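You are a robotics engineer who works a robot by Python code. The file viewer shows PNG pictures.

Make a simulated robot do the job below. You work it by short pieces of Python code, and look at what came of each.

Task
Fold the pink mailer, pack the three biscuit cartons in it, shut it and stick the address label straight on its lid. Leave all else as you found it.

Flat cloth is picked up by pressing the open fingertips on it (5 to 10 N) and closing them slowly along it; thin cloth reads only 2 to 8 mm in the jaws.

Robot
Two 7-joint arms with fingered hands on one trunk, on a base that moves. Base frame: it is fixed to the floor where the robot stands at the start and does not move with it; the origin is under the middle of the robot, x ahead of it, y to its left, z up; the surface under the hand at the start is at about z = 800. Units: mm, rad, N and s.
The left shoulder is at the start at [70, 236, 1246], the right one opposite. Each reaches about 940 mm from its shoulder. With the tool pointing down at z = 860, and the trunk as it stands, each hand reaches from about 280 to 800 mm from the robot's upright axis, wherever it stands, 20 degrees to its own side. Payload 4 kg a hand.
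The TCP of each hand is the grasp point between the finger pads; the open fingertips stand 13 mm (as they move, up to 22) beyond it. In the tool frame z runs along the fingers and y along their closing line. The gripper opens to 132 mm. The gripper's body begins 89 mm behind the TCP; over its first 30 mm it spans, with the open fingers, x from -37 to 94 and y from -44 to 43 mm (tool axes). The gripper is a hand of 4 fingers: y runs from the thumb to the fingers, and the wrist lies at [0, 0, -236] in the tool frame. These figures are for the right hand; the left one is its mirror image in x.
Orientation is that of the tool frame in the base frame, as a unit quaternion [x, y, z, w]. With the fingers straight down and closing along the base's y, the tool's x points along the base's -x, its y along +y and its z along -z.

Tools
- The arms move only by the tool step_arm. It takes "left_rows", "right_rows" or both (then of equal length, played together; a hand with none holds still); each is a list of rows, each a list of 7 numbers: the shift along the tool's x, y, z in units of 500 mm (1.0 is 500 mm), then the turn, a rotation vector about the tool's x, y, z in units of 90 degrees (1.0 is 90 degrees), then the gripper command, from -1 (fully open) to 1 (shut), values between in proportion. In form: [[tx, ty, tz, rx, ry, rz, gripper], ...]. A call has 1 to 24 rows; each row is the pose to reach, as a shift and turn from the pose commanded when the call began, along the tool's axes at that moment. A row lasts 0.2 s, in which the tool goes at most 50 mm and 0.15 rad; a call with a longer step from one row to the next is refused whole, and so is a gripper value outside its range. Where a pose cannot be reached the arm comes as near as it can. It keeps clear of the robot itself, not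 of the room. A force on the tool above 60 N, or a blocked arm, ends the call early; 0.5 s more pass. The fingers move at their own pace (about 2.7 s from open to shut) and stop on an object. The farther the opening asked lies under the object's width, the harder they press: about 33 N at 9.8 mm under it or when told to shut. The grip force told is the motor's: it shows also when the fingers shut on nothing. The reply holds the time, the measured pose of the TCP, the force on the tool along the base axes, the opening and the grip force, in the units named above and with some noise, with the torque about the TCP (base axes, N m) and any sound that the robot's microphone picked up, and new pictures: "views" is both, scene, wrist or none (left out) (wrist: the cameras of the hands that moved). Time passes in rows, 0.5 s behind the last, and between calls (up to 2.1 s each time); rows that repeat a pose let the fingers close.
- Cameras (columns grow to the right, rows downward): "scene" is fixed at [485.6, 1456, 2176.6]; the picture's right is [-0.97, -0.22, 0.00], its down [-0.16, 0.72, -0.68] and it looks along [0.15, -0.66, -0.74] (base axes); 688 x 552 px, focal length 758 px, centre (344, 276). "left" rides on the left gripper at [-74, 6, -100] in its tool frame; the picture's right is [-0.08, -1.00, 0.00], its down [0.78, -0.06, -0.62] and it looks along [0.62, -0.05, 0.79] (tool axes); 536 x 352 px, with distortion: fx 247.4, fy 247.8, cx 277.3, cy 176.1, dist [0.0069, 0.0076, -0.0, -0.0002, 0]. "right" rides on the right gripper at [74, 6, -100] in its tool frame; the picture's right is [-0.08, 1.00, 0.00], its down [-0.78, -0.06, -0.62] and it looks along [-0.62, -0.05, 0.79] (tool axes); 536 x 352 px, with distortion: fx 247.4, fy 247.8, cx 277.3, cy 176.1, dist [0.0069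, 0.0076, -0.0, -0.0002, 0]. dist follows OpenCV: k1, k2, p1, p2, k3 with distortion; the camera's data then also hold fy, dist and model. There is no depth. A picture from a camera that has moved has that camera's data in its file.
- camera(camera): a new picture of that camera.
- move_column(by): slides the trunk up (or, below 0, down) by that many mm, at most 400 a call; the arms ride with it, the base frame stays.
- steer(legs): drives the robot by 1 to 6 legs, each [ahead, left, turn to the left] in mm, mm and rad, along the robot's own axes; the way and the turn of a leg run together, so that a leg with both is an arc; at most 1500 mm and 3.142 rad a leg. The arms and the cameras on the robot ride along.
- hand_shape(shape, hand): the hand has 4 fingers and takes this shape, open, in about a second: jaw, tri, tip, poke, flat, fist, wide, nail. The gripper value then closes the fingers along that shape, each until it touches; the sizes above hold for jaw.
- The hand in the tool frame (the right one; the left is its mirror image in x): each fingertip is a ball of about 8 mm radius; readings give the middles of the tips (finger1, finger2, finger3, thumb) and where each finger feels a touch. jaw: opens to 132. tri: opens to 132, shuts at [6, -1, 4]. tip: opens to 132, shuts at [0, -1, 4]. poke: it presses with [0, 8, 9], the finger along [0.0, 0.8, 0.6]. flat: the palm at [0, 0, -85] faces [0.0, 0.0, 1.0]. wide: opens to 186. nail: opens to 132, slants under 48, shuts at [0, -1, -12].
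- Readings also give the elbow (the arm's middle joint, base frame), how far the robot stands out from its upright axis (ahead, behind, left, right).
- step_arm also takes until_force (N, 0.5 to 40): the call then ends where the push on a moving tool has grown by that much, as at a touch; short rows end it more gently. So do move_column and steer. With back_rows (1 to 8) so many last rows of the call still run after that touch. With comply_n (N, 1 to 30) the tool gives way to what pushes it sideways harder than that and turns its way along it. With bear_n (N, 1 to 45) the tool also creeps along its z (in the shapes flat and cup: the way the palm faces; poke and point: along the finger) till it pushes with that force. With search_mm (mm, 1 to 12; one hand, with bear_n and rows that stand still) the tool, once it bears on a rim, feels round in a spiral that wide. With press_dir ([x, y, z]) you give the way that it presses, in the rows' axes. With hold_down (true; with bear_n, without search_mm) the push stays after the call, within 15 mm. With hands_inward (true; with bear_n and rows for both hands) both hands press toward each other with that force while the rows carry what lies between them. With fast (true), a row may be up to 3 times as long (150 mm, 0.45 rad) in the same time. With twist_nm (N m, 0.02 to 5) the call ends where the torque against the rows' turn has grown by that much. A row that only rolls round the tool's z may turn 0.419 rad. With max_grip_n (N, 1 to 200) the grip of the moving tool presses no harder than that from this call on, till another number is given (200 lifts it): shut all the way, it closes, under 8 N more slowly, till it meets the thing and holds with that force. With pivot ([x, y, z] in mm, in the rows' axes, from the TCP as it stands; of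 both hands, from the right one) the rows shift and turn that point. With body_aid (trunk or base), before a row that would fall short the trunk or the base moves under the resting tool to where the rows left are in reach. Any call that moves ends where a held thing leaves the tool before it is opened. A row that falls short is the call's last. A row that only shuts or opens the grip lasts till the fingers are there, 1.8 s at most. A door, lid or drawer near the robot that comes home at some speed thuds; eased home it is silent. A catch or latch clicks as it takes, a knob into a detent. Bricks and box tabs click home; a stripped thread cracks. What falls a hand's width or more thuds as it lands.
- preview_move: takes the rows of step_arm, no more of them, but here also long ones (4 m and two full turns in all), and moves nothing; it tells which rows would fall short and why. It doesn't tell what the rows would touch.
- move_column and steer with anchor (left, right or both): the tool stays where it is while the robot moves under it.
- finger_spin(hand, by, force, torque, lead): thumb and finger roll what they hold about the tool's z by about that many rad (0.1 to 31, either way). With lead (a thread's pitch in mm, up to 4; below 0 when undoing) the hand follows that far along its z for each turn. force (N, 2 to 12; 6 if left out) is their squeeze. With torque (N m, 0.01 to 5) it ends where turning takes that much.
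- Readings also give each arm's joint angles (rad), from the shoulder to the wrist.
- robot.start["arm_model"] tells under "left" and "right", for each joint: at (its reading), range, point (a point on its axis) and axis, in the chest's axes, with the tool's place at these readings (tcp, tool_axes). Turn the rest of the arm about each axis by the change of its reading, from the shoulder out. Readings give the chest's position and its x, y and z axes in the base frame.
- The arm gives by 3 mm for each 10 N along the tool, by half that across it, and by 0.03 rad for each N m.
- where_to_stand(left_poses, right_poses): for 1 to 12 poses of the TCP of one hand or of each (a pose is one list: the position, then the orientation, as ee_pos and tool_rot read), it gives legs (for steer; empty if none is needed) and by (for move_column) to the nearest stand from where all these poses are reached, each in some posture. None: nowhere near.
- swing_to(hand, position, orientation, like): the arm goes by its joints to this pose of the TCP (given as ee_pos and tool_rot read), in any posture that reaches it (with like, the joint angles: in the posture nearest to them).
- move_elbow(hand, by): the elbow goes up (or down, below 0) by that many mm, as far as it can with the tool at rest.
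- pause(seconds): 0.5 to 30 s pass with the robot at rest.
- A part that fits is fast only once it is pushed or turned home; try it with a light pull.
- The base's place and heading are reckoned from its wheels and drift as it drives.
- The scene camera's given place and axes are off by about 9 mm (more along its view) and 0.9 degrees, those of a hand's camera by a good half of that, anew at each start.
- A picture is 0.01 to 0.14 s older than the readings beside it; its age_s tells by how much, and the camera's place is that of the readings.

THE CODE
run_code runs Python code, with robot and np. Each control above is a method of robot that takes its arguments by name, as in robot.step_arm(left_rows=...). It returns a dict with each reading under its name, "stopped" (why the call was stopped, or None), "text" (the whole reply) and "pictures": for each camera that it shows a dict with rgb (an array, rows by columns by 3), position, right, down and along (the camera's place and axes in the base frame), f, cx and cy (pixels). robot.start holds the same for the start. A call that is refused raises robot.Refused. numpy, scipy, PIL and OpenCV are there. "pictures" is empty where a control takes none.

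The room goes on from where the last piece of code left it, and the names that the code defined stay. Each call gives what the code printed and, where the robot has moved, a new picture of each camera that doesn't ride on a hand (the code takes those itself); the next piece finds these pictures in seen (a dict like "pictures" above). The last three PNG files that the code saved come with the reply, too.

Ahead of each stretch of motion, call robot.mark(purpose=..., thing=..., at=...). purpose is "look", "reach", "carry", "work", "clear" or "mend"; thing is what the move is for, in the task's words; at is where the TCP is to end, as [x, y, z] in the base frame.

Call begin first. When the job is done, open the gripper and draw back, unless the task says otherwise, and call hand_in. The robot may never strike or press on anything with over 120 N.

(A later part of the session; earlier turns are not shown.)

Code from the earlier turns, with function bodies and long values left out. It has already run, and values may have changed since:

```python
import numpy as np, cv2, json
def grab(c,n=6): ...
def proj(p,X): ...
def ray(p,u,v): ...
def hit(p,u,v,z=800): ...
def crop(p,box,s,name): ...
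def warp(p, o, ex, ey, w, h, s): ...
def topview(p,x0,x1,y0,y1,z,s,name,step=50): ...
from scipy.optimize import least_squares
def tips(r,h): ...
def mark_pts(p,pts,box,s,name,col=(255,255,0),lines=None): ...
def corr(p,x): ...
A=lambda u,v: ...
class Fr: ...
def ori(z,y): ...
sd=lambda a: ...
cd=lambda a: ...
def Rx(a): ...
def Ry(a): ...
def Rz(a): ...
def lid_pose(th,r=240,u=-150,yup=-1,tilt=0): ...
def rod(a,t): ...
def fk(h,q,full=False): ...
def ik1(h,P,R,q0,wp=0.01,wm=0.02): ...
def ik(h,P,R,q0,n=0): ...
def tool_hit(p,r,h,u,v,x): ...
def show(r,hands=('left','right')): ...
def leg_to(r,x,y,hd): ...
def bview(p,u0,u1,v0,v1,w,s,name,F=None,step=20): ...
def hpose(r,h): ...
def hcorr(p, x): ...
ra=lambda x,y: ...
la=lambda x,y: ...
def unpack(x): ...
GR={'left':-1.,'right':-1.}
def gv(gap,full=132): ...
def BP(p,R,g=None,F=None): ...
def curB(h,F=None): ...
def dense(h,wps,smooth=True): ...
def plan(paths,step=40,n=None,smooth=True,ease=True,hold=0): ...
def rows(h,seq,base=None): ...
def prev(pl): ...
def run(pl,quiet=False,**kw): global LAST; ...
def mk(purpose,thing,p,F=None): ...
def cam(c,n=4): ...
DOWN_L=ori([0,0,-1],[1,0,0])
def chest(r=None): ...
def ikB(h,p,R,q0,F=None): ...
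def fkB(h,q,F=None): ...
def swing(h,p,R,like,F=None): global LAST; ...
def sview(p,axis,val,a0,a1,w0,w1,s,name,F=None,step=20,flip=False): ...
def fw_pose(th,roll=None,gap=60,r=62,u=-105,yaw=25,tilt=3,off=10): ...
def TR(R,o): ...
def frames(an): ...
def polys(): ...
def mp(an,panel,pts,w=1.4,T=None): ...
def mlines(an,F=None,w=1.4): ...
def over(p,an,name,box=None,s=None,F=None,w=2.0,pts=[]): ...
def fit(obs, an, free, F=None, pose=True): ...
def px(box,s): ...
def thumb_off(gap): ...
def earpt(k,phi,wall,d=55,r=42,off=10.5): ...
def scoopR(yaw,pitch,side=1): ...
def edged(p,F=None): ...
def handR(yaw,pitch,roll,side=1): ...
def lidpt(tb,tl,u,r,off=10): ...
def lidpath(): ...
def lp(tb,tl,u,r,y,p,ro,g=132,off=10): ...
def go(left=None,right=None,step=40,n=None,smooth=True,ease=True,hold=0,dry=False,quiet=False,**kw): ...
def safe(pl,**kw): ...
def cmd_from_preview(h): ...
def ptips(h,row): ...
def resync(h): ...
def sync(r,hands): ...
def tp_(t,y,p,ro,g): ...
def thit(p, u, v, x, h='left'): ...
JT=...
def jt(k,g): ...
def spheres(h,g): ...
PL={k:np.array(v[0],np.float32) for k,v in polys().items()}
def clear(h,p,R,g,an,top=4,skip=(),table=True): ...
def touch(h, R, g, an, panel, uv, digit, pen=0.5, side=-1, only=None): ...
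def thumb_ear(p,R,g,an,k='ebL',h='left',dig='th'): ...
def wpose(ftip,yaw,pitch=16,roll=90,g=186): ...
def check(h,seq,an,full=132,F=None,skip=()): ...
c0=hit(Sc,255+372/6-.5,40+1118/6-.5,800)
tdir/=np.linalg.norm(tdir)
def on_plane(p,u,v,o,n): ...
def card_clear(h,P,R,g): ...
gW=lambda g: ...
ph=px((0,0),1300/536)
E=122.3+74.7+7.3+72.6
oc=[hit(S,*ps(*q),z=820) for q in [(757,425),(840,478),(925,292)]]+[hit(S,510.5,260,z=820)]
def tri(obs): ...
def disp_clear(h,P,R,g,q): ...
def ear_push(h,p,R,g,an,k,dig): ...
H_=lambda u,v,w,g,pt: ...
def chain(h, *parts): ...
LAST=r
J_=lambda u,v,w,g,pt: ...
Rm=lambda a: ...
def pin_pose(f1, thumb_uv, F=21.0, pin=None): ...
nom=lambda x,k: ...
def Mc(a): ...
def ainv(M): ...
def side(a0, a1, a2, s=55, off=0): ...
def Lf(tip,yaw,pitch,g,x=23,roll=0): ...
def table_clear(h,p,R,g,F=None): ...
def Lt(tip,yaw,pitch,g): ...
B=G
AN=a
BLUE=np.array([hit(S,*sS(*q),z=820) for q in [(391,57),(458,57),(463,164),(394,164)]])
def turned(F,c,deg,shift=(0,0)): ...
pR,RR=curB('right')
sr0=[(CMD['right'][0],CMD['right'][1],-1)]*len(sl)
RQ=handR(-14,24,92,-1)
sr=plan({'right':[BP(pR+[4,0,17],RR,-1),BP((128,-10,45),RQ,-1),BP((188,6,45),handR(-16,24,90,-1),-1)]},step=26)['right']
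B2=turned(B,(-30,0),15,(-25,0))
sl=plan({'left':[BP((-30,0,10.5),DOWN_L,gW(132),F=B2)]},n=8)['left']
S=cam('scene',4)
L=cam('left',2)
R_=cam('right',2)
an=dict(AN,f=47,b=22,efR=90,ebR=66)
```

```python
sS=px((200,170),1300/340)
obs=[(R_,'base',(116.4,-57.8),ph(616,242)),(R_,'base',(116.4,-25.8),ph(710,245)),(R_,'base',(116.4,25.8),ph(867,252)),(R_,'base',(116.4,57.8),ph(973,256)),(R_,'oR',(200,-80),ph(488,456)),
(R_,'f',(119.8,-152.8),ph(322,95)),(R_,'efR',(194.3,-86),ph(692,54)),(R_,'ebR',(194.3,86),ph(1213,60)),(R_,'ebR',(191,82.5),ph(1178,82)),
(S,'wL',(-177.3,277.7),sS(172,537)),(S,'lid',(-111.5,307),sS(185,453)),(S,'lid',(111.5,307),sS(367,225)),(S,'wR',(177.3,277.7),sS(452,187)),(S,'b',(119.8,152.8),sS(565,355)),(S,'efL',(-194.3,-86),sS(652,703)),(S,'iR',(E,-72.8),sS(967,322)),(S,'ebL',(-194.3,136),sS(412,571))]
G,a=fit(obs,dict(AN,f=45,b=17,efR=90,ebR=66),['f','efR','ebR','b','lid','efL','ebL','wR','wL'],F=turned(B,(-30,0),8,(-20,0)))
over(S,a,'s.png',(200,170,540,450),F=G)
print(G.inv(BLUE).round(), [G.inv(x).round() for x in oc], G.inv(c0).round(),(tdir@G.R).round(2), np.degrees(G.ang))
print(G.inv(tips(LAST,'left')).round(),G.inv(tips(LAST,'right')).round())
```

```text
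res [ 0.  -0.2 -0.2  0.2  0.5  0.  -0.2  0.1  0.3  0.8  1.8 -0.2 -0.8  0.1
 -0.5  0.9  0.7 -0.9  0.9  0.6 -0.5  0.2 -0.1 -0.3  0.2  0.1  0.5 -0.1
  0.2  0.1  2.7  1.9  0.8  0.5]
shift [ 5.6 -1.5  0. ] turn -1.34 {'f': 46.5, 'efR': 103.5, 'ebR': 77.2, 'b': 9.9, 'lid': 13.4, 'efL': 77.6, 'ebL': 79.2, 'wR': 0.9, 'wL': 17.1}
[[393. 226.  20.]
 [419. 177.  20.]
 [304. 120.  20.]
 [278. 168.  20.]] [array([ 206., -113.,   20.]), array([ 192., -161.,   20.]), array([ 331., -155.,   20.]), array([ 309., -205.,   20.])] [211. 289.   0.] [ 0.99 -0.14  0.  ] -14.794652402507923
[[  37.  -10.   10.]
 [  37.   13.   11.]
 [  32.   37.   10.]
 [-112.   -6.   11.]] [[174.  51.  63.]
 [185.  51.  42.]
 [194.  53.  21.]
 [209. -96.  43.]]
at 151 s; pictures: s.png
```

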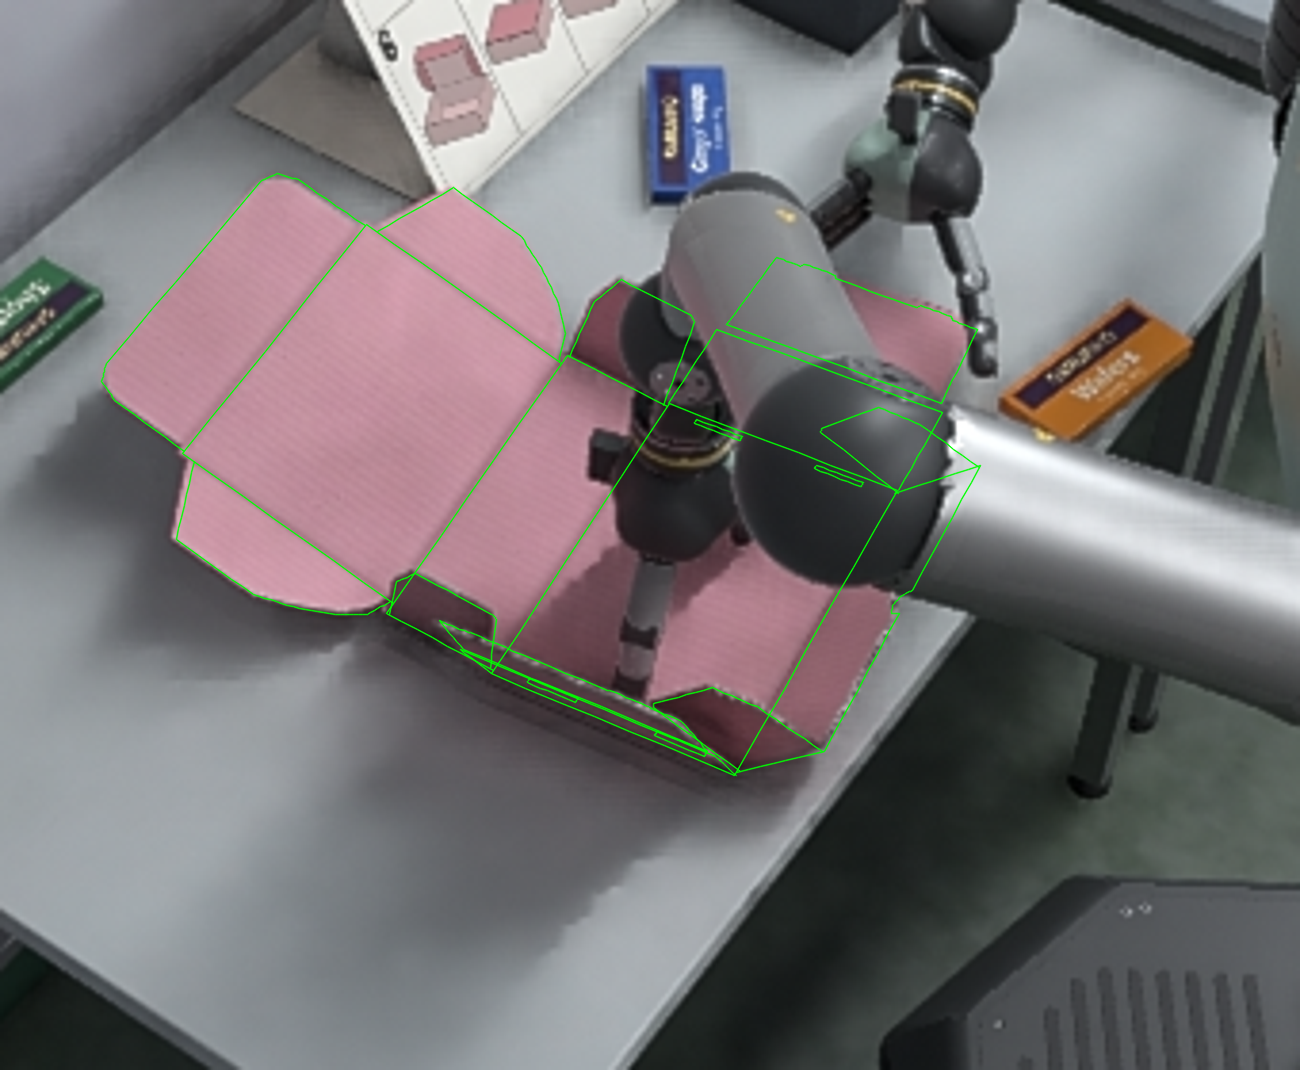

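```python
B=G; AN=a
def Rf(tip,yaw,pitch,roll,g,k='ftip',x=0):
    R=handR(yaw,pitch,roll,-1); return np.array(tip,float)-R@np.r_[x,jt(k,g)],R
def wall_push(h,p,R,g,an,key='b',pans=('b','lid','wR'),dig='f',hi=120):
    nm,C,rad=spheres(h,g); X=p+C@R.T; sel=[i for i,n in enumerate(nm) if n.startswith(dig)]
    for th in np.arange(hi,0,-1.0):
        T=frames(dict(an,**{key:th}))
        for k in pans:
            Q=(X[sel]-T[k][:3,3])@T[k][:3,:3]
            e=np.array([max(0,-cv2.pointPolygonTest(PL[k],(float(a_),float(b_)),True)) for a_,b_ in Q[:,:2]]); d=np.hypot(e,np.abs(Q[:,2]-1.4))-rad[sel]-1.4
            if d.min()<0:
                i=d.argmin(); return int(th),k,nm[sel[i]],round(Q[i,0]),round(abs(Q[i,1])-79.2)
    return None
def box_clear(h,p,R,g,poly,top,F=None):
    F=F or B; nm,C,rad=spheres(h,g); X=p+C@R.T; Q=F.inv(np.array(poly))[:,:2].astype(np.float32); Q=cv2.convexHull(Q)
    e=np.array([max(0,-cv2.pointPolygonTest(Q,(float(a),float(b)),True)) for a,b in X[:,:2]]); d=np.hypot(e,np.maximum(0,X[:,2]-top))-rad
    return round(d.min())
K=[((212,140,50),-6,20,115),((208,214,24),0,12,150),((156,214,25),0,12,150),((130,190,42),-3,13,140),((108,150,43),-9,14,120),((96,116,39),-18,16,100),((90,93,37),-22,17,92)]
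q=np.array(LAST['right_joint angles'])
wr=[BP(*Rf(*k,131),-1) for k in K]
sr=plan({'right':wr},step=30)['right']
for i,(P,Rw,g) in enumerate(sr):
    p=B.inv(P); R=B.R.T@Rw; wp=wall_push('right',p,R,131,dict(AN,lid=18,wR=5))
    th=max(10,wp[0]) if wp else 10
    dc,q=disp_clear('right',P,Rw,131,q)
    print(i,p.round(),wp,clear('right',p,R,131,dict(AN,b=th,lid=18),2,skip=('b','lid','wR')),'card',card_clear('right',P,Rw,131),'blue',box_clear('right',p,R,131,BLUE,20),'disp',dc)
prev({'right':sr})
```

```text
0 [203. -11.  50.] None [(12.7, 'oR', 'f3tip'), (13.7, 'iR', 'f3tip')] card 203 blue 79 disp 55
1 [207.   8.  59.] None [(16.2, 'iR', 'f3tip'), (17.2, 'oR', 'f3tip')] card 189 blue 65 disp 48
2 [210.  26.  67.] None [(21.8, 'table', 'f3tip'), (24.5, 'iR', 'f3tip')] card 176 blue 53 disp 42
3 [212.  44.  74.] None [(23.6, 'table', 'f3tip'), (35.5, 'iR', 'f3tip')] card 164 blue 45 disp 39
4 [213.  60.  79.] None [(23.6, 'table', 'f3tip'), (46.3, 'iR', 'f3tip')] card 152 blue 39 disp 35
5 [213.  76.  81.] None [(21.5, 'table', 'f3tip'), (55.6, 'iR', 'f3tip')] card 140 blue 33 disp 32
6 [212.  92.  83.] None [(18.4, 'table', 'f3tip'), (64.2, 'oR', 'f3tip')] card 129 blue 27 disp 29
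7 [210. 108.  84.] None [(15.4, 'table', 'f3tip'), (73.0, 'oR', 'f3tip')] card 115 blue 22 disp 24
8 [209. 123.  85.] None [(12.6, 'table', 'f3tip'), (71.9, 'ebR', 'thtip')] card 101 blue 18 disp 20
9 [207. 138.  85.] None [(10.1, 'table', 'f3tip'), (71.1, 'ebR', 'thtip')] card 88 blue 14 disp 15
10 [205. 151.  86.] None [(7.8, 'table', 'f3tip'), (70.3, 'ebR', 'thtip')] card 77 blue 14 disp -1
11 [203. 164.  86.] None [(6.1, 'table', 'f3tip'), (69.9, 'ebR', 'thtip')] card 67 blue 16 disp -18
12 [200. 174.  87.] None [(4.8, 'table', 'f3tip'), (72.3, 'ebR', 'thtip')] card 59 blue 19 disp -35
13 [181. 180.  88.] None [(4.8, 'table', 'f3tip'), (66.5, 'ebR', 'thtip')] card 58 blue 30 disp -37
14 [152. 178.  88.] (6, 'wR', 'f1dip', 178, 161) [(5.3, 'table', 'f3tip'), (52.9, 'ebR', 'f3tip')] card 68 blue 41 disp -20
15 [135. 167.  92.] (15, 'wR', 'f1mid', 179, 156) [(10.3, 'table', 'f3tip'), (38.9, 'ebR', 'f3tip')] card 85 blue 48 disp -7
16 [127. 148.  97.] (24, 'wR', 'f1pip', 178, 148) [(17.9, 'table', 'f3tip'), (26.7, 'ebR', 'f3tip')] card 105 blue 58 disp 9
17 [122. 133.  97.] (32, 'wR', 'f1prox', 184, 143) [(20.2, 'table', 'f3tip'), (22.1, 'ebR', 'f3tip')] card 119 blue 62 disp 24
18 [118. 120.  94.] (37, 'wR', 'f1prox', 177, 135) [(19.4, 'ebR', 'f3tip'), (19.8, 'table', 'f3tip')] card 131 blue 63 disp 39
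19 [115. 106.  89.] (41, 'wR', 'f1prox', 172, 126) [(18.1, 'table', 'f3tip'), (18.8, 'ebR', 'f3dist')] card 138 blue 64 disp 53
20 [114.  94.  84.] (45, 'wR', 'f1prox', 168, 119) [(16.3, 'table', 'f3tip'), (18.3, 'ebR', 'f2dist')] card 142 blue 64 disp 52
21 [114.  84.  79.] (49, 'wR', 'f1prox', 166, 112) [(15.1, 'table', 'f3tip'), (15.2, 'ebR', 'f2dip')] card 145 blue 62 disp 52
22 [115.  76.  73.] (52, 'wR', 'f1prox', 164, 107) [(12.7, 'ebR', 'f2dip'), (13.8, 'table', 'f3tip')] card 144 blue 57 disp 55
23 [116.  68.  68.] (55, 'wR', 'f1prox', 162, 102) [(11.7, 'ebR', 'f2dip'), (12.3, 'table', 'f3tip')] card 142 blue 53 disp 59
24 [118.  60.  62.] (58, 'wR', 'f1prox', 160, 98) [(10.4, 'ebR', 'f2mid'), (10.8, 'table', 'f3tip')] card 141 blue 49 disp 61
25 [119.  52.  56.] (62, 'wR', 'f1prox', 158, 92) [(5.5, 'ebR', 'f1mid'), (9.5, 'table', 'f3tip')] card 141 blue 45 disp 63
26 [120.  43.  50.] (69, 'b', 'f1mid', 118, 77) [(1.8, 'ebR', 'f1mid'), (8.4, 'table', 'f3tip')] card 141 blue 42 disp 66
27 [121.  32.  44.] (80, 'b', 'f1tip', 85, 61) [(3.2, 'ebR', 'f1mid'), (7.3, 'table', 'f3tip')] card 143 blue 38 disp 67
28 [121.  26.  41.] (87, 'b', 'f1tip', 83, 58) [(4.8, 'ebR', 'f1mid'), (6.7, 'table', 'f3tip')] card 144 blue 37 disp 68
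PREVIEW right hand would fall short: row 7, 8, 9, 10, 11, 12, 13, 14, 15, 16, 17, 18, 19 (row 7: joint 3, 7 at its end (1 is at the shoulder); short by 3.0 mm and 0.017 rad; another posture of the arm reaches the last pose; with body_aid the robot looks for a place from which the rows are in reach)
right fingertips at the last pose, as now bent (base frame): [[697.0, 227.0, 859.0], [697.0, 220.0, 837.0], [697.0, 213.0, 815.0], [548.0, 202.0, 842.0]]
at 151 s; pictures: scene
```

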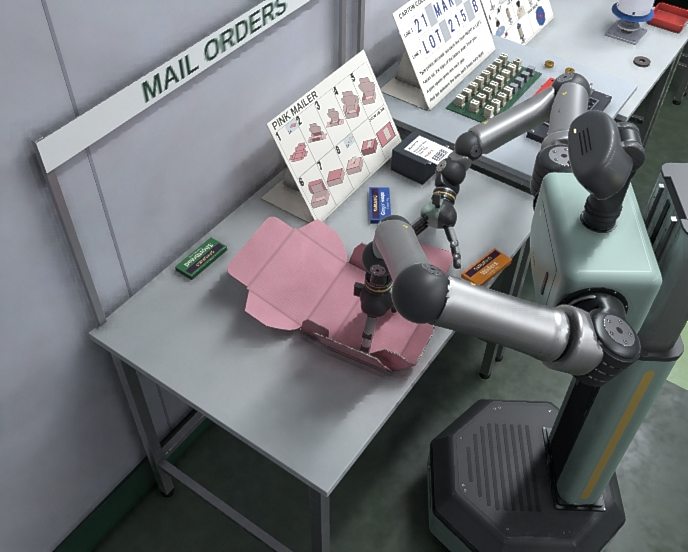

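```python
K=[((205,150,62),-6,26,98),((203,262,54),0,22,110),((190,268,52.5),0,20,112),((152,266,53),0,20,112),((128,232,64),-2,19,110),((108,178,68),-7,18,105),((94,130,62),-16,17,98),((84,91,59),-22,17,92)]
q=np.array(LAST['right_joint angles'])
wr=[BP(*Rf(*k,131,x=23),-1) for k in K]
sr=plan({'right':wr},step=34)['right']
for i,(P,Rw,g) in enumerate(sr):
    p=B.inv(P); R=B.R.T@Rw; wp=wall_push('right',p,R,131,dict(AN,lid=13.4 if i<11 else 24,wR=1 if i<11 else 20))
    th=max(10,wp[0]) if wp else 10
    dc,q=disp_clear('right',P,Rw,131,q)
    print(i,p.round(),wp,clear('right',p,R,131,dict(AN,b=th,lid=18),2,skip=('b','lid','wR')),'card',card_clear('right',P,Rw,131),'blue',box_clear('right',p,R,131,BLUE,20),'disp',dc)
prev({'right':sr})
```

```text
0 [207.  -6.  46.] None [(11.0, 'iR', 'f3tip'), (11.4, 'oR', 'f3tip')] card 196 blue 72 disp 51
1 [217.  26.  49.] None [(13.4, 'table', 'f3tip'), (20.8, 'iR', 'f3tip')] card 168 blue 45 disp 37
2 [223.  58.  52.] None [(13.1, 'table', 'f3tip'), (45.7, 'iR', 'thtip')] card 140 blue 27 disp 29
3 [222.  91.  54.] None [(11.8, 'table', 'f3tip'), (51.6, 'iR', 'thtip')] card 112 blue 17 disp 27
4 [218. 123.  56.] None [(9.9, 'table', 'f3tip'), (57.4, 'iR', 'thtip')] card 85 blue 16 disp 28
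5 [213. 156.  57.] None [(7.8, 'table', 'f3tip'), (56.2, 'ebR', 'thtip')] card 58 blue 28 disp 31
6 [206. 186.  59.] None [(5.4, 'table', 'f3tip'), (45.4, 'ebR', 'thtip')] card 34 blue 28 disp 34
7 [174. 192.  60.] (10, 'wR', 'f1dist', 181, 197) [(4.4, 'table', 'f3tip'), (14.3, 'ebR', 'thtip')] card 36 blue 25 disp 54
8 [145. 181.  63.] (18, 'wR', 'f1mid', 180, 185) [(-7.6, 'ebR', 'thtip'), (7.8, 'table', 'f3tip')] card 56 blue 27 disp 58
9 [133. 151.  69.] (29, 'wR', 'f1prox', 189, 159) [(-2.1, 'ebR', 'thdist'), (15.2, 'table', 'f3tip')] card 88 blue 36 disp 49
10 [125. 120.  68.] (41, 'wR', 'f1prox', 178, 136) [(5.0, 'ebR', 'thdist'), (16.9, 'table', 'f3tip')] card 115 blue 44 disp 46
11 [123.  92.  65.] (37, 'wR', 'f1prox', 171, 123) [(17.1, 'table', 'f3tip'), (18.1, 'ebR', 'thdist')] card 136 blue 48 disp 47
12 [123.  74.  58.] (44, 'lid', 'f1dist', 109, 94) [(6.6, 'ebR', 'f2dip'), (13.4, 'table', 'f3tip')] card 139 blue 47 disp 46
13 [123.  56.  50.] (59, 'b', 'f1tip', 93, 76) [(5.9, 'ebR', 'f1mid'), (9.7, 'table', 'f3tip')] card 139 blue 45 disp 46
14 [122.  36.  44.] (76, 'b', 'f1tip', 87, 62) [(1.7, 'ebR', 'f1mid'), (7.7, 'table', 'f3tip')] card 142 blue 39 disp 48
15 [122.  26.  41.] (87, 'b', 'f1tip', 84, 58) [(4.7, 'ebR', 'f1mid'), (6.7, 'table', 'f3tip')] card 144 blue 37 disp 49
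PREVIEW every row is in reach
right fingertips at the last pose, as now bent (base frame): [[697.0, 226.0, 859.0], [697.0, 220.0, 837.0], [697.0, 213.0, 815.0], [548.0, 201.0, 842.0]]
at 151 s; pictures: scene
```

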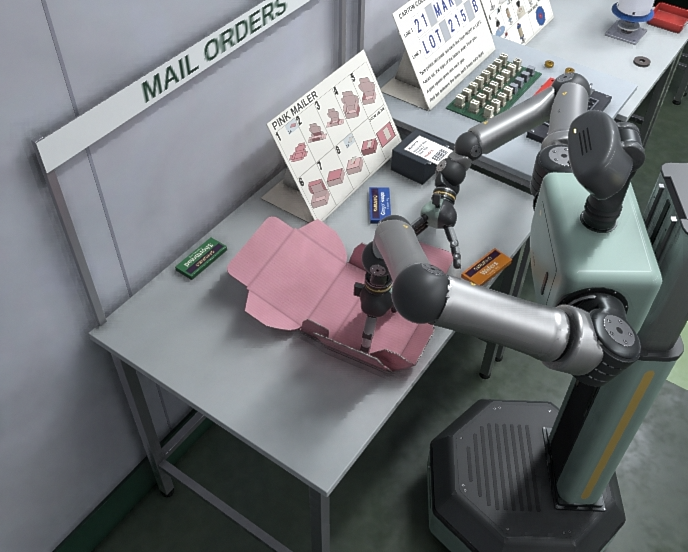

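```python
K0=[((207,150,63),-6,27,98),((202,268,53.5),-2,21,111)]
wr=[BP(*Rf(*k,131,x=23),-1) for k in K0]
mk('mend','pink mailer: get under the lid to raise the back wall',B.inv(wr[-1][0]))
r=go(right=wr,step=36); print(B.inv(tips(r,'right')).round(1))
R_=cam('right',2); over(R_,AN,'r.png')
```

```text
t 153.0 stopped: None
  left B [-38.3   3.3  14.9] F [ 2.6  1.1 10.7] gap 130.3 gf 0.1 q [ 1.99  0.09 -2.01  1.8  -1.09  0.31  1.41]
  right B [208.  191.   57.5] F [ 1. -1.  0.] gap 132.0 gf 0.1 q [ 1.54  1.52 -1.92  1.75 -0.27  0.82  2.96]
   left_touch: [[-23.5, 74.3, 11.4], [-0.3, 74.2, 11.4], [23.5, 73.4, 11.4], [2.0, -78.2, 10.2]] | right joints allow a turn about the tool's z of: [0.0, -5.934] | stops so far: 1, the hardest at 64 N
   err right [ 0.4 -0.3 -2.3] [0.1 0.  0.1]
[[201.7 268.7  50.9]
 [210.6 259.7  30.9]
 [218.8 252.2  10.7]
 [197.3 120.1  81.5]]
at 153 s; pictures: scene, r.png
```

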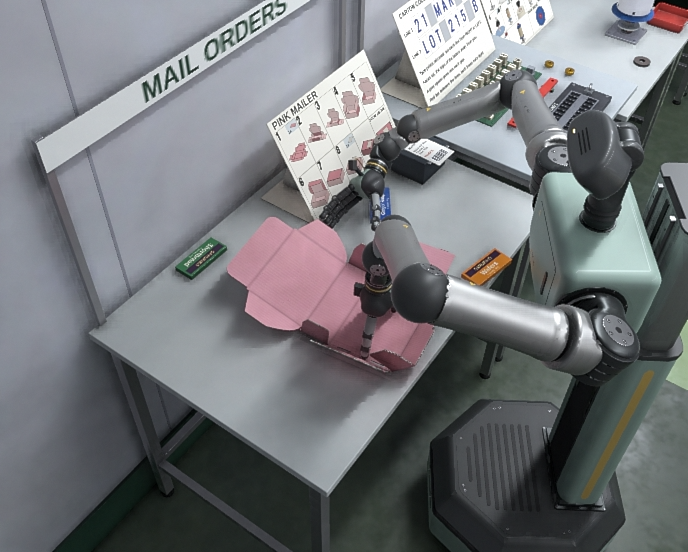

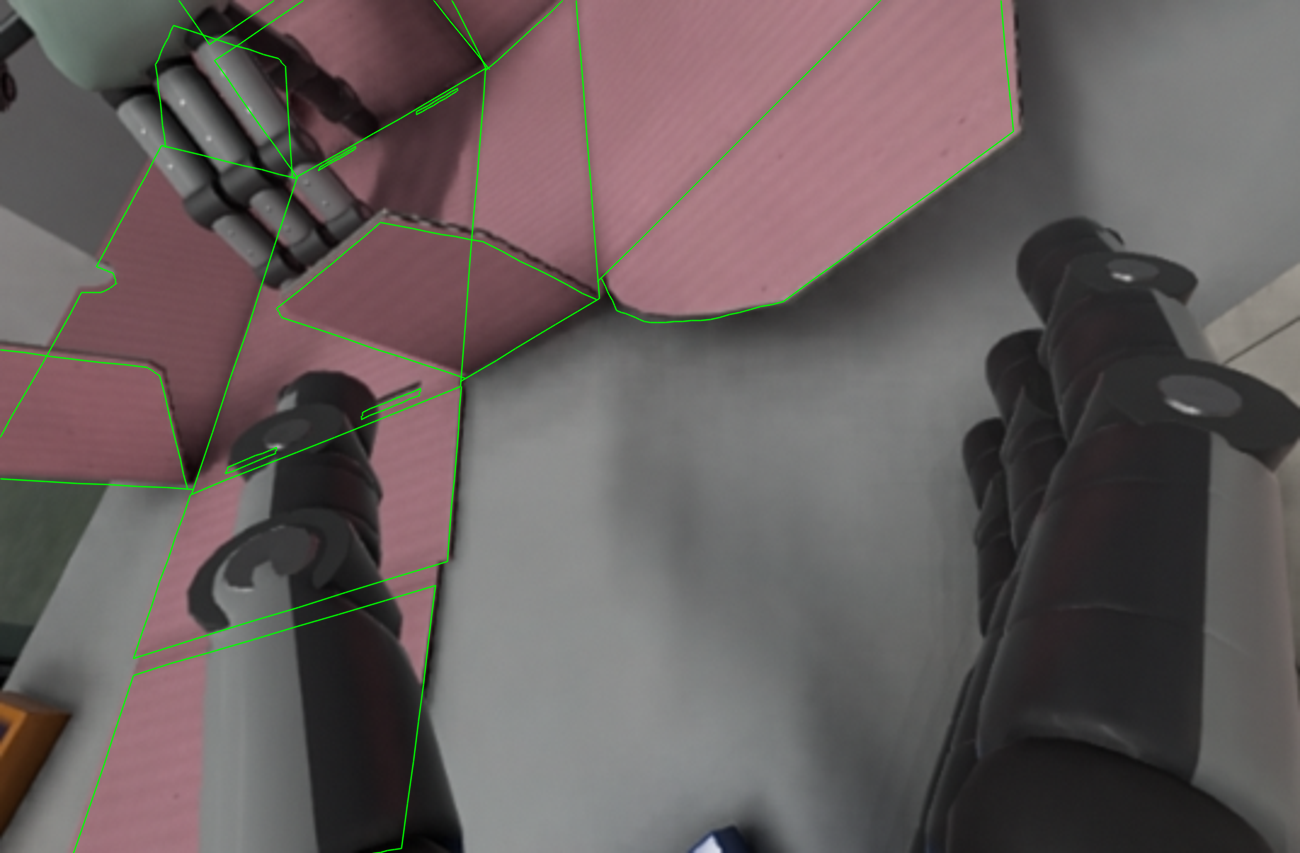

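```python
K=[((150,268,53.5),-3,20,110),((126,232,64),-9,19,109),((106,178,68),-14,18,105),((94,130,62),-19,17,98),((84,93,59),-23,17,92)]
wr=[BP(*Rf(*k,131,x=23),-1) for k in K]
sr=plan({'right':wr},step=22)['right']; q=np.array(LAST['right_joint angles']); ok=True
for i,(P,Rw,g) in enumerate(sr):
    p=B.inv(P); R=B.R.T@Rw; wp=wall_push('right',p,R,131,dict(AN,lid=13.4 if i<4 else 24,wR=1 if i<4 else 20))
    th=max(10,wp[0]) if wp else 10
    dc,q=disp_clear('right',P,Rw,131,q); cc=card_clear('right',P,Rw,131); ok&=(cc>15 and dc>15)
    print(i,p.round(),wp,clear('right',p,R,131,dict(AN,b=th,lid=18),2,skip=('b','lid','wR')),'card',cc,'blue',box_clear('right',p,R,131,BLUE,20),'disp',dc)
pl_,Rl_=curB('left')
hold=BP(pl_+[0,0,-3],Rl_,gW(132))
if ok:
    mk('work','pink mailer: raise the back wall',B.inv(wr[-1][0]))
    r=safe({'right':sr,'left':[hold]*len(sr)}); print(B.inv(tips(r,'right')).round(1))
    S=cam('scene',4); R_=cam('right',2); an=dict(AN,b=84)
    over(R_,an,'r.png'); over(S,an,'s.png',(250,150,540,450))
```

```text
0 [198. 194.  59.] None [(4.7, 'table', 'f3tip'), (40.1, 'ebR', 'thtip')] card 28 blue 26 disp 39
1 [177. 195.  59.] (9, 'wR', 'f1dist', 180, 201) [(4.3, 'table', 'f3tip'), (20.3, 'ebR', 'thtip')] card 31 blue 24 disp 55
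2 [157. 191.  59.] (13, 'wR', 'f1mid', 179, 196) [(1.8, 'ebR', 'thtip'), (4.6, 'table', 'f3tip')] card 42 blue 24 disp 61
3 [147. 176.  64.] (20, 'wR', 'f1pip', 185, 184) [(-3.9, 'ebR', 'thtip'), (10.2, 'table', 'f3tip')] card 60 blue 27 disp 62
4 [142. 156.  68.] (12, 'wR', 'f1pip', 177, 175) [(4.3, 'ebR', 'thtip'), (14.6, 'table', 'f3tip')] card 79 blue 30 disp 58
5 [136. 136.  67.] (19, 'wR', 'f1prox', 184, 158) [(5.2, 'ebR', 'thtip'), (15.9, 'table', 'f3tip')] card 96 blue 31 disp 53
6 [132. 116.  67.] (26, 'wR', 'f1prox', 177, 143) [(9.8, 'ebR', 'thtip'), (16.9, 'table', 'f3tip')] card 108 blue 35 disp 52
7 [129.  97.  65.] (34, 'wR', 'f1prox', 170, 130) [(17.1, 'ebR', 'thtip'), (17.6, 'table', 'f3tip')] card 117 blue 39 disp 52
8 [128.  80.  60.] (41, 'lid', 'f1tip', 99, 95) [(9.3, 'ebR', 'f2dist'), (14.7, 'table', 'f3tip')] card 122 blue 40 disp 50
9 [127.  65.  53.] (52, 'lid', 'f1tip', 95, 79) [(7.8, 'ebR', 'f2dip'), (10.8, 'table', 'f3tip')] card 126 blue 42 disp 48
10 [126.  50.  48.] (65, 'b', 'f1tip', 91, 70) [(3.6, 'ebR', 'f1mid'), (8.8, 'table', 'f3tip')] card 131 blue 42 disp 48
11 [124.  36.  43.] (78, 'b', 'f1tip', 86, 61) [(3.6, 'ebR', 'f1mid'), (7.3, 'table', 'f3tip')] card 137 blue 38 disp 49
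12 [123.  29.  41.] (85, 'b', 'f1tip', 84, 59) [(4.9, 'ebR', 'f1mid'), (6.7, 'table', 'f3tip')] card 139 blue 36 disp 49
t 156.1 stopped: None
  left B [-38.4   3.4  13.6] F [ 2.1 -1.1 17.3] gap 131.0 gf 0.0 q [ 1.99  0.09 -2.01  1.8  -1.09  0.31  1.41]
  right B [125.   28.2  40.7] F [0.8 2.9 0.2] gap 132.0 gf 0.0 q [ 1.42  1.44 -1.92  2.03 -0.28  0.79  2.46]
   left_touch: [[-23.4, 73.6, 11.0], [-0.1, 74.7, 11.0], [23.1, 73.8, 11.3], [4.1, -83.1, 10.6]] | right_touch: [[23.8, 70.3, 6.7], -, -, -] | left joints allow a turn about the tool's z of: [4.712, -1.571] | right joints allow a turn about the tool's z of: [0.524, -5.411] | stops so far: 1, the hardest at 64 N
   err right [ 2.1 -0.7 -0.2] [-0.1  0.2 -0.2]
   err left [2.2 2.2 6.1] [ 0.4 -0.  -0.3]
[[ 85.8  95.4  58.4]
 [ 93.1  94.5  36.4]
 [ 99.5  96.9  14.3]
 [150.1 -43.1  42.4]]
at 156 s; pictures: scene, r.png, s.png
```

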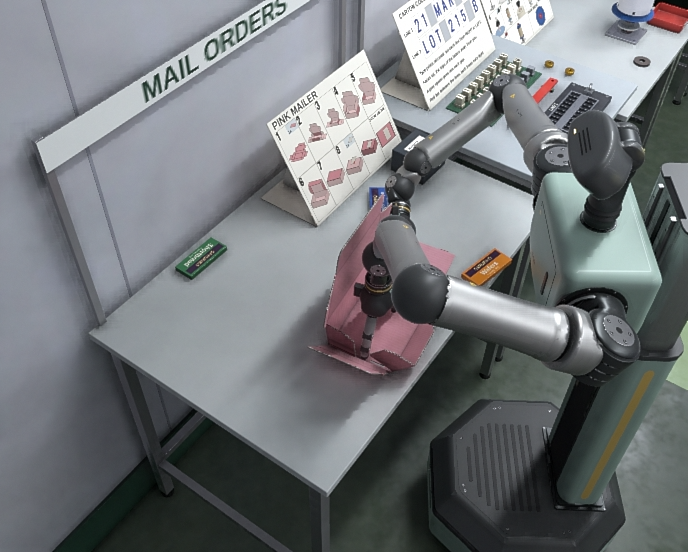

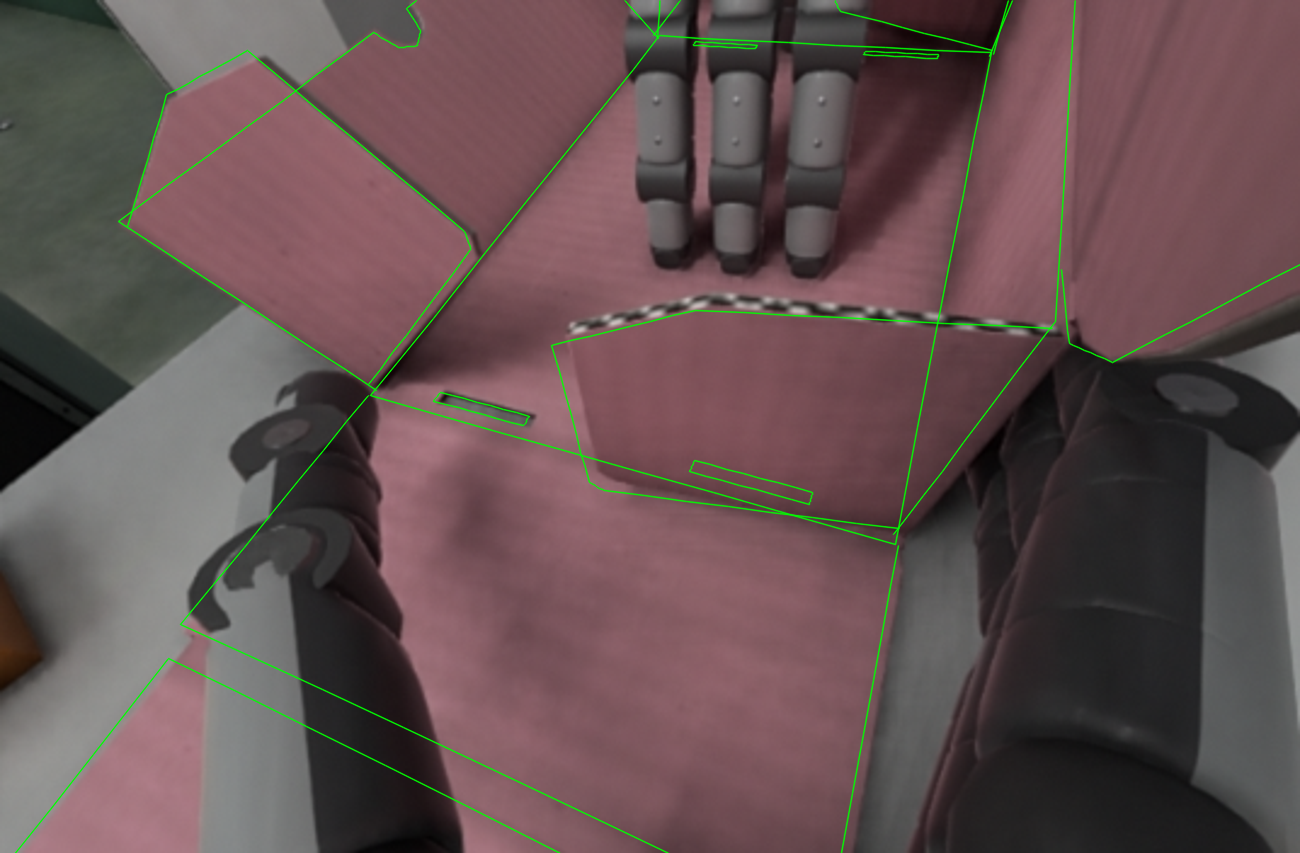

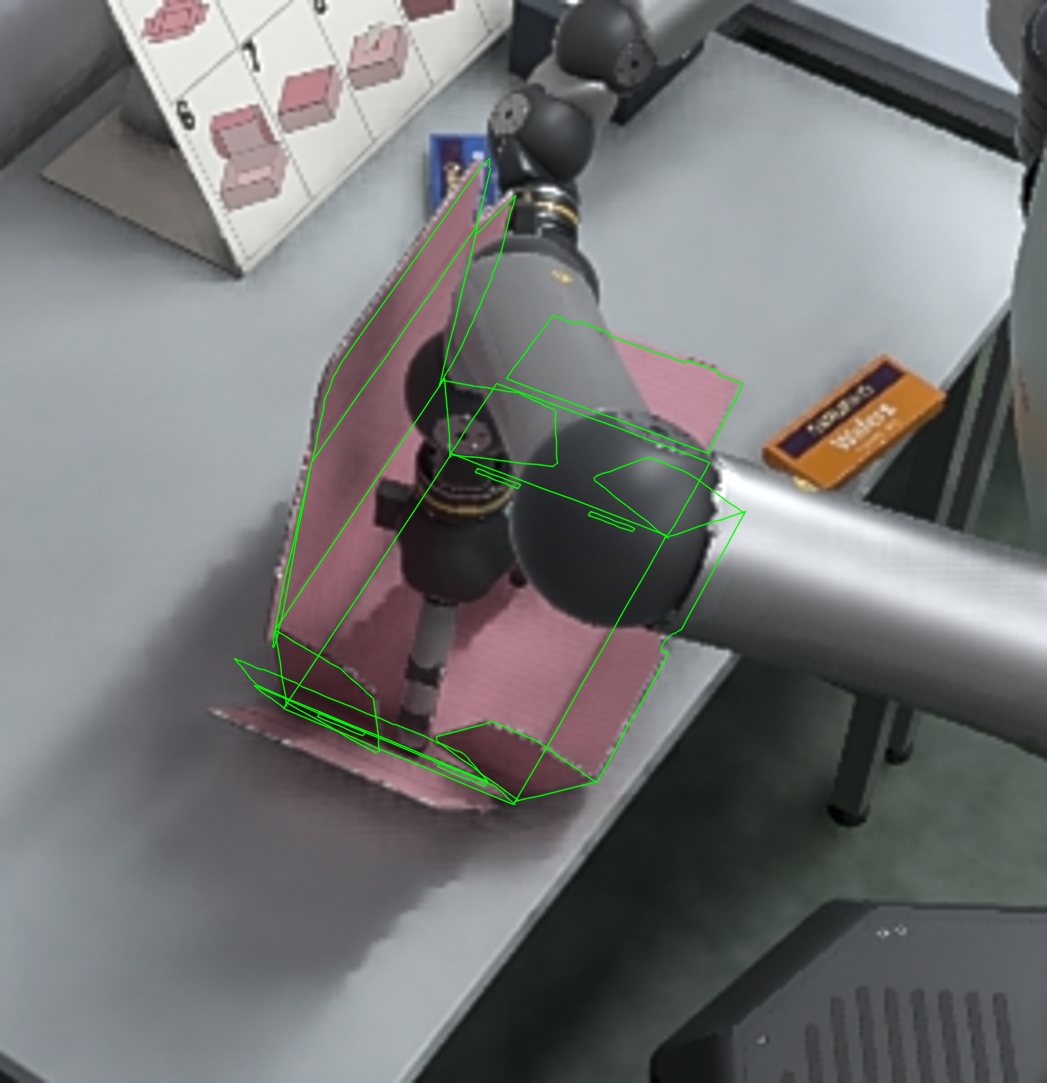

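```python
r=robot.hand_shape(shape='wide',hand='right'); LAST=r; GR['right']=-1; show(r); print(B.inv(tips(r,'right')).round(1))
S=cam('scene',4); R_=cam('right',2); an=dict(AN,b=53)
over(R_,an,'r.png'); over(S,an,'s.png',(250,150,540,450))
```

```text
t 157.1 stopped: None
  left B [-38.1   3.5  13.8] F [ 2.4 -0.8 19.1] gap 131.6 gf 0.0 q [ 1.99  0.09 -2.01  1.8  -1.09  0.31  1.4 ]
  right B [124.7  27.8  40.3] F [ 0.1  0.9 -2.1] gap 184.4 gf 0.0 q [ 1.42  1.44 -1.93  2.03 -0.28  0.8   2.46]
   left_touch: [[-23.4, 73.8, 11.0], [-0.2, 75.1, 11.4], [23.1, 73.5, 10.3], [2.0, -79.1, 11.1]] | right_touch: [[30.3, 70.2, -47.1], -, -, -] | stops so far: 1, the hardest at 64 N
[[ 90.7 124.6  62.2]
 [ 96.7 126.5  39.6]
 [103.5 127.8  18. ]
 [176.7 -60.5  48.3]]
at 157 s; pictures: scene, r.png, s.png
```

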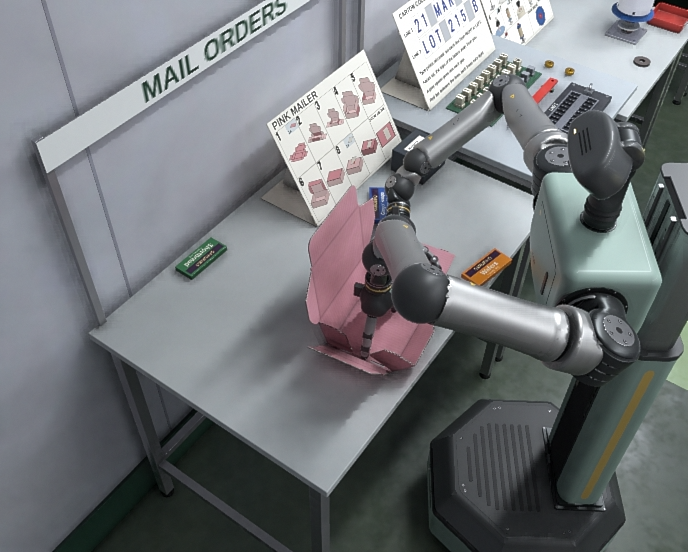

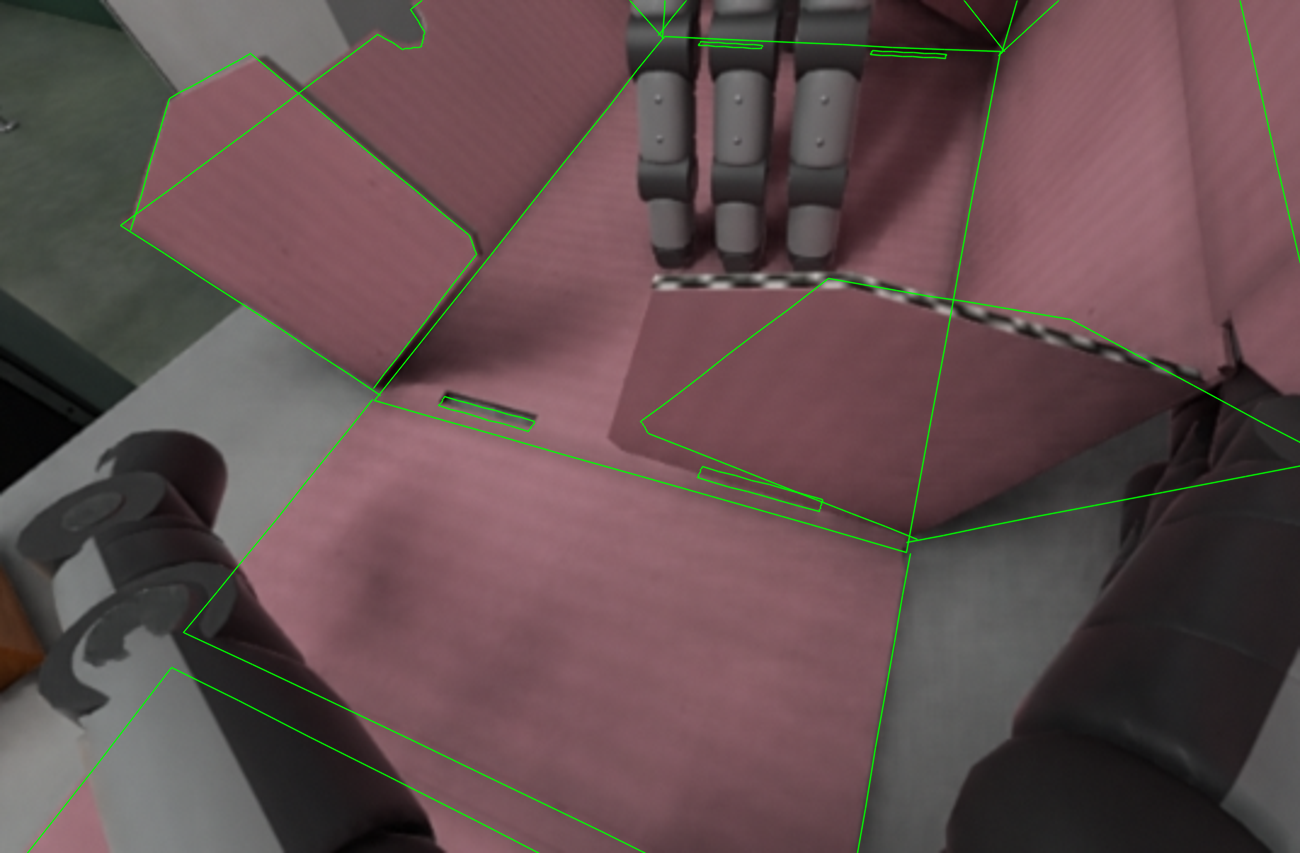

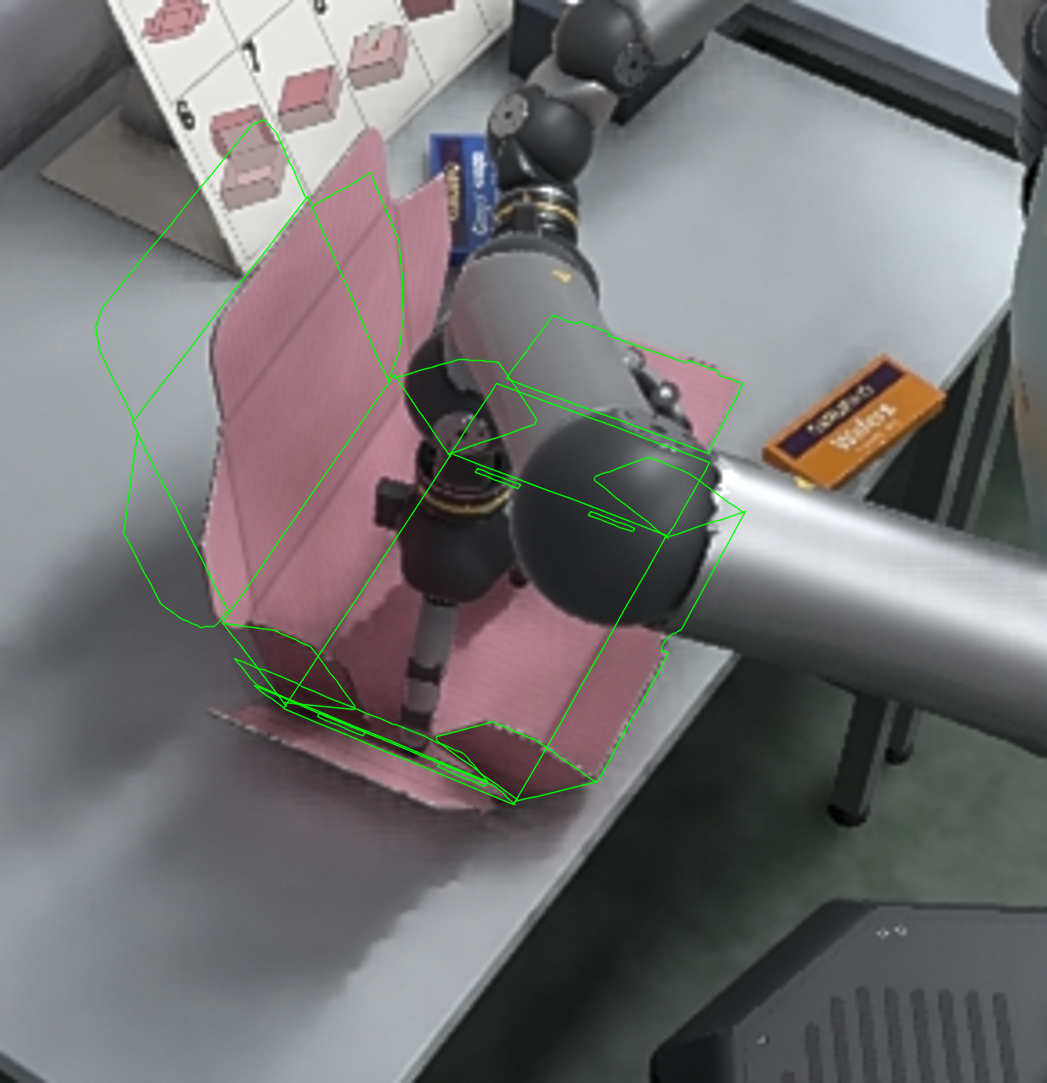

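```python
JT['ttip'][-1]=(-100.4,-15.5); JT['tdip'][-1]=(-93,-32)
def Rw_(f2,th,pitch,g=186):
    # right hand with finger 2's tip at f2 and the thumb's tip toward th (u, w); v follows from the span
    f2=np.array(f2,float); a,b=jt('ftip',g),jt('ttip',g)
    def res(x):
        p,R=Rf(f2,x[0],pitch,x[1],g); t=p+R@np.r_[0,b]; return [t[0]-th[0],t[2]-th[1]]
    x=least_squares(res,[0,90]).x; p,R=Rf(f2,x[0],pitch,x[1],g); return p,R,x,p+R@np.r_[0,b]
KS=[((102,104,38),(170,40),17),((109,92,36),(150,26),17),((113,88,35),(130,16),17),((114,88,35),(111,15),17),((114,96,35.5),(110,26),17),((114,104,36),(110,38),17)]
wr=[]
for f2,th,pt in KS:
    p,R,x,t=Rw_(f2,th,pt); wr.append(BP(p,R,-1))
    wb=wall_push('right',p,R,186,dict(AN,lid=13.4,wR=2)); wf=wall_push('right',p,R,186,AN,key='f',pans=('f',),dig='th')
    print(p.round(),x.round(1),t.round(),wb,wf,clear('right',p,R,186,dict(AN,b=min(wb[0],91.5)),3,skip=('b','lid','wR')),'orange',box_clear('right',p,R,186,oc,20),'blue',box_clear('right',p,R,186,BLUE,20))
```

```text
[124.   5.  35.] [-18.7  90.2] [170. -86.  40.] (84, 'b', 'f1mid', 125, 68) None [(-0.5, 'ebR', 'f1mid'), (7.0, 'iR', 'box'), (7.7, 'table', 'f3tip')] orange 41 blue 44
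[117.  -9.  27.] [-9.7 86.7] [ 150. -105.   26.] (95, 'b', 'f1dip', 122, 61) None [(-3.5, 'ebR', 'f1dip'), (-1.0, 'iR', 'box'), (1.8, 'table', 'box')] orange 38 blue 68
[109. -13.  22.] [-2. 84.] [ 130. -112.   16.] (101, 'b', 'f1dip', 125, 59) (28, 'f', 'thtip', 130, 36) [(-6.3, 'iR', 'box'), (-6.1, 'ebR', 'f1dip'), (-3.5, 'table', 'box')] orange 43 blue 91
[100. -12.  21.] [ 3.8 83.7] [ 111. -112.   15.] (102, 'b', 'f1dip', 125, 59) (49, 'f', 'thdip', 127, 32) [(-6.8, 'iR', 'box'), (-6.5, 'ebR', 'f1dip'), (-4.0, 'table', 'box')] orange 52 blue 109
[99. -4. 27.] [ 3.2 86.8] [ 110. -105.   26.] (93, 'b', 'f1dip', 125, 61) (70, 'f', 'thdip', 126, 35) [(-9.2, 'efR', 'thdist'), (-8.7, 'f', 'thtip'), (-1.3, 'ebR', 'f1dip')] orange 60 blue 102
[99.  3. 33.] [ 2.2 90.2] [110. -97.  38.] (84, 'b', 'f1dip', 125, 63) (86, 'f', 'thdip', 126, 42) [(-8.6, 'efR', 'thdist'), (-0.0, 'ebR', 'f1dip'), (1.4, 'f', 'thtip')] orange 68 blue 96
at 157 s; pictures: none, as the robot has not moved
```

```python
KS=[((106,106,38),(172,42),21),((115,95,36),(152,27),24),((119,91.5,35),(131,14.5),25),((120,91.5,35),(113,14),25),((120,99,35.5),(112,25),24),((119,109,36),(111,38),23)]
wr=[]
for f2,th,pt in KS:
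    p,R,x,t=Rw_(f2,th,pt); wr.append(BP(p,R,-1))
    wb=wall_push('right',p,R,186,dict(AN,lid=13.4,wR=2)); wf=wall_push('right',p,R,186,AN,key='f',pans=('f',),dig='th')
    print(p.round(),x.round(1),t.round(),(p+R@np.r_[23,jt('ftip',186)]).round(),wb,wf,clear('right',p,R,186,dict(AN,b=min(wb[0],91.5)),2,skip=('b','lid','wR','ebR','f','efR')),'orange',box_clear('right',p,R,186,oc,20))
sr=chain('right',(wr[:4],10),(wr[4:],4))
prev({'right':sr})
```

```text
[127.   7.  35.] [-18.3  90.8] [172. -84.  42.] [ 98. 104.  59.] (82, 'b', 'f1mid', 127, 70) None [(8.2, 'table', 'f3tip'), (16.5, 'iR', 'box')] orange 41
[121.  -6.  26.] [-8.2 86.7] [ 152. -103.   27.] [106.  92.  57.] (92, 'b', 'f1dip', 124, 62) None [(6.7, 'table', 'f3tip'), (13.0, 'oR', 'f3dip')] orange 38
[113.  -9.  19.] [ 0.6 83. ] [ 131. -109.   14.] [109.  89.  56.] (97, 'b', 'f1dip', 126, 61) None [(5.3, 'table', 'thtip'), (9.5, 'oR', 'f3dist')] orange 45
[104.  -8.  19.] [ 6.1 82.9] [ 113. -109.   14.] [110.  90.  56.] (98, 'b', 'f1dip', 126, 61) (52, 'f', 'thdip', 128, 31) [(4.8, 'table', 'thtip'), (8.6, 'oR', 'f3dist')] orange 55
[104.  -1.  25.] [ 4.9 86.2] [ 112. -102.   25.] [111.  98.  56.] (89, 'b', 'f1dip', 127, 62) (73, 'f', 'thdip', 127, 34) [(6.2, 'table', 'f3tip'), (11.6, 'oR', 'f3dip')] orange 62
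[103.   9.  32.] [ 3.3 90.1] [111. -92.  38.] [110. 110.  57.] (79, 'b', 'f1dip', 127, 66) (92, 'f', 'thdip', 127, 43) [(6.5, 'table', 'f3tip'), (15.5, 'oR', 'f3mid')] orange 72
PREVIEW every row is in reach
right fingertips at the last pose, as now bent (base frame): [[708.0, 196.0, 857.0], [705.0, 187.0, 836.0], [703.0, 179.0, 815.0], [512.0, 248.0, 838.0]]
at 157 s; pictures: scene
```

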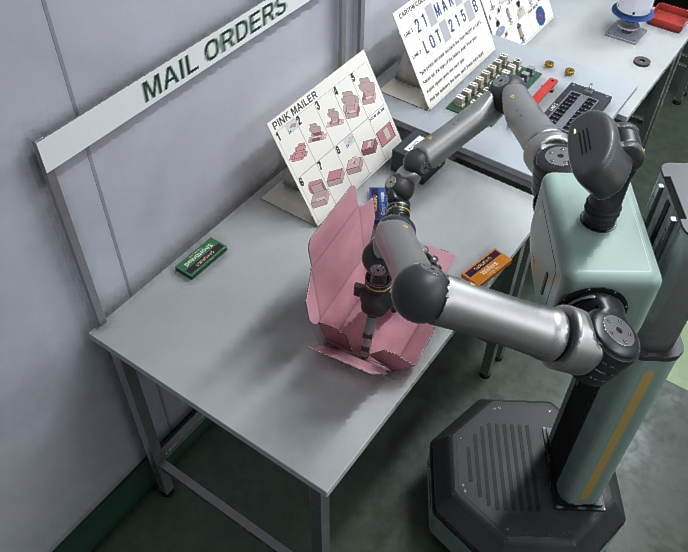

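```python
mk('work','pink mailer: take front and back walls upright',B.inv(wr[-1][0]))
r=safe({'right':sr}); print(B.inv(tips(r,'right')).round(1))
S=cam('scene',4); R_=cam('right',2); L=cam('left',2); an=dict(AN,b=76,f=86,oL=48)
over(R_,an,'r.png'); over(S,an,'s.png',(250,150,540,450)); over(L,an,'l.png')
```

```text
t 160.4 stopped: None
  left B [-38.9   3.6  13.6] F [ 0.  -0.9 16.5] gap 131.5 gf 0.1 q [ 1.98  0.09 -2.01  1.8  -1.09  0.31  1.4 ]
  right B [103.6   6.3  31.2] F [ 1.9  0.1 -1.7] gap 185.2 gf 0.1 q [ 1.31  1.59 -1.98  2.4  -0.05  0.13  2.56]
   left_touch: [[-23.1, 73.6, 11.8], [-0.1, 74.9, 10.7], [23.3, 74.3, 11.8], [1.8, -78.9, 9.8]] | right_touch: [[24.7, 86.6, -19.7], -, -, [3.5, -91.5, -22.7]] | right joints allow a turn about the tool's z of: [0.349, -5.411] | stops so far: 1, the hardest at 64 N
   err right [ 1.  -2.5 -0.5] [-0.2 -0.1 -0.1]
[[110.5 105.1  56.2]
 [122.  107.   36.1]
 [130.9 106.4  14.9]
 [113.4 -96.4  38.3]]
at 161 s; pictures: scene, r.png, s.png, l.png
```

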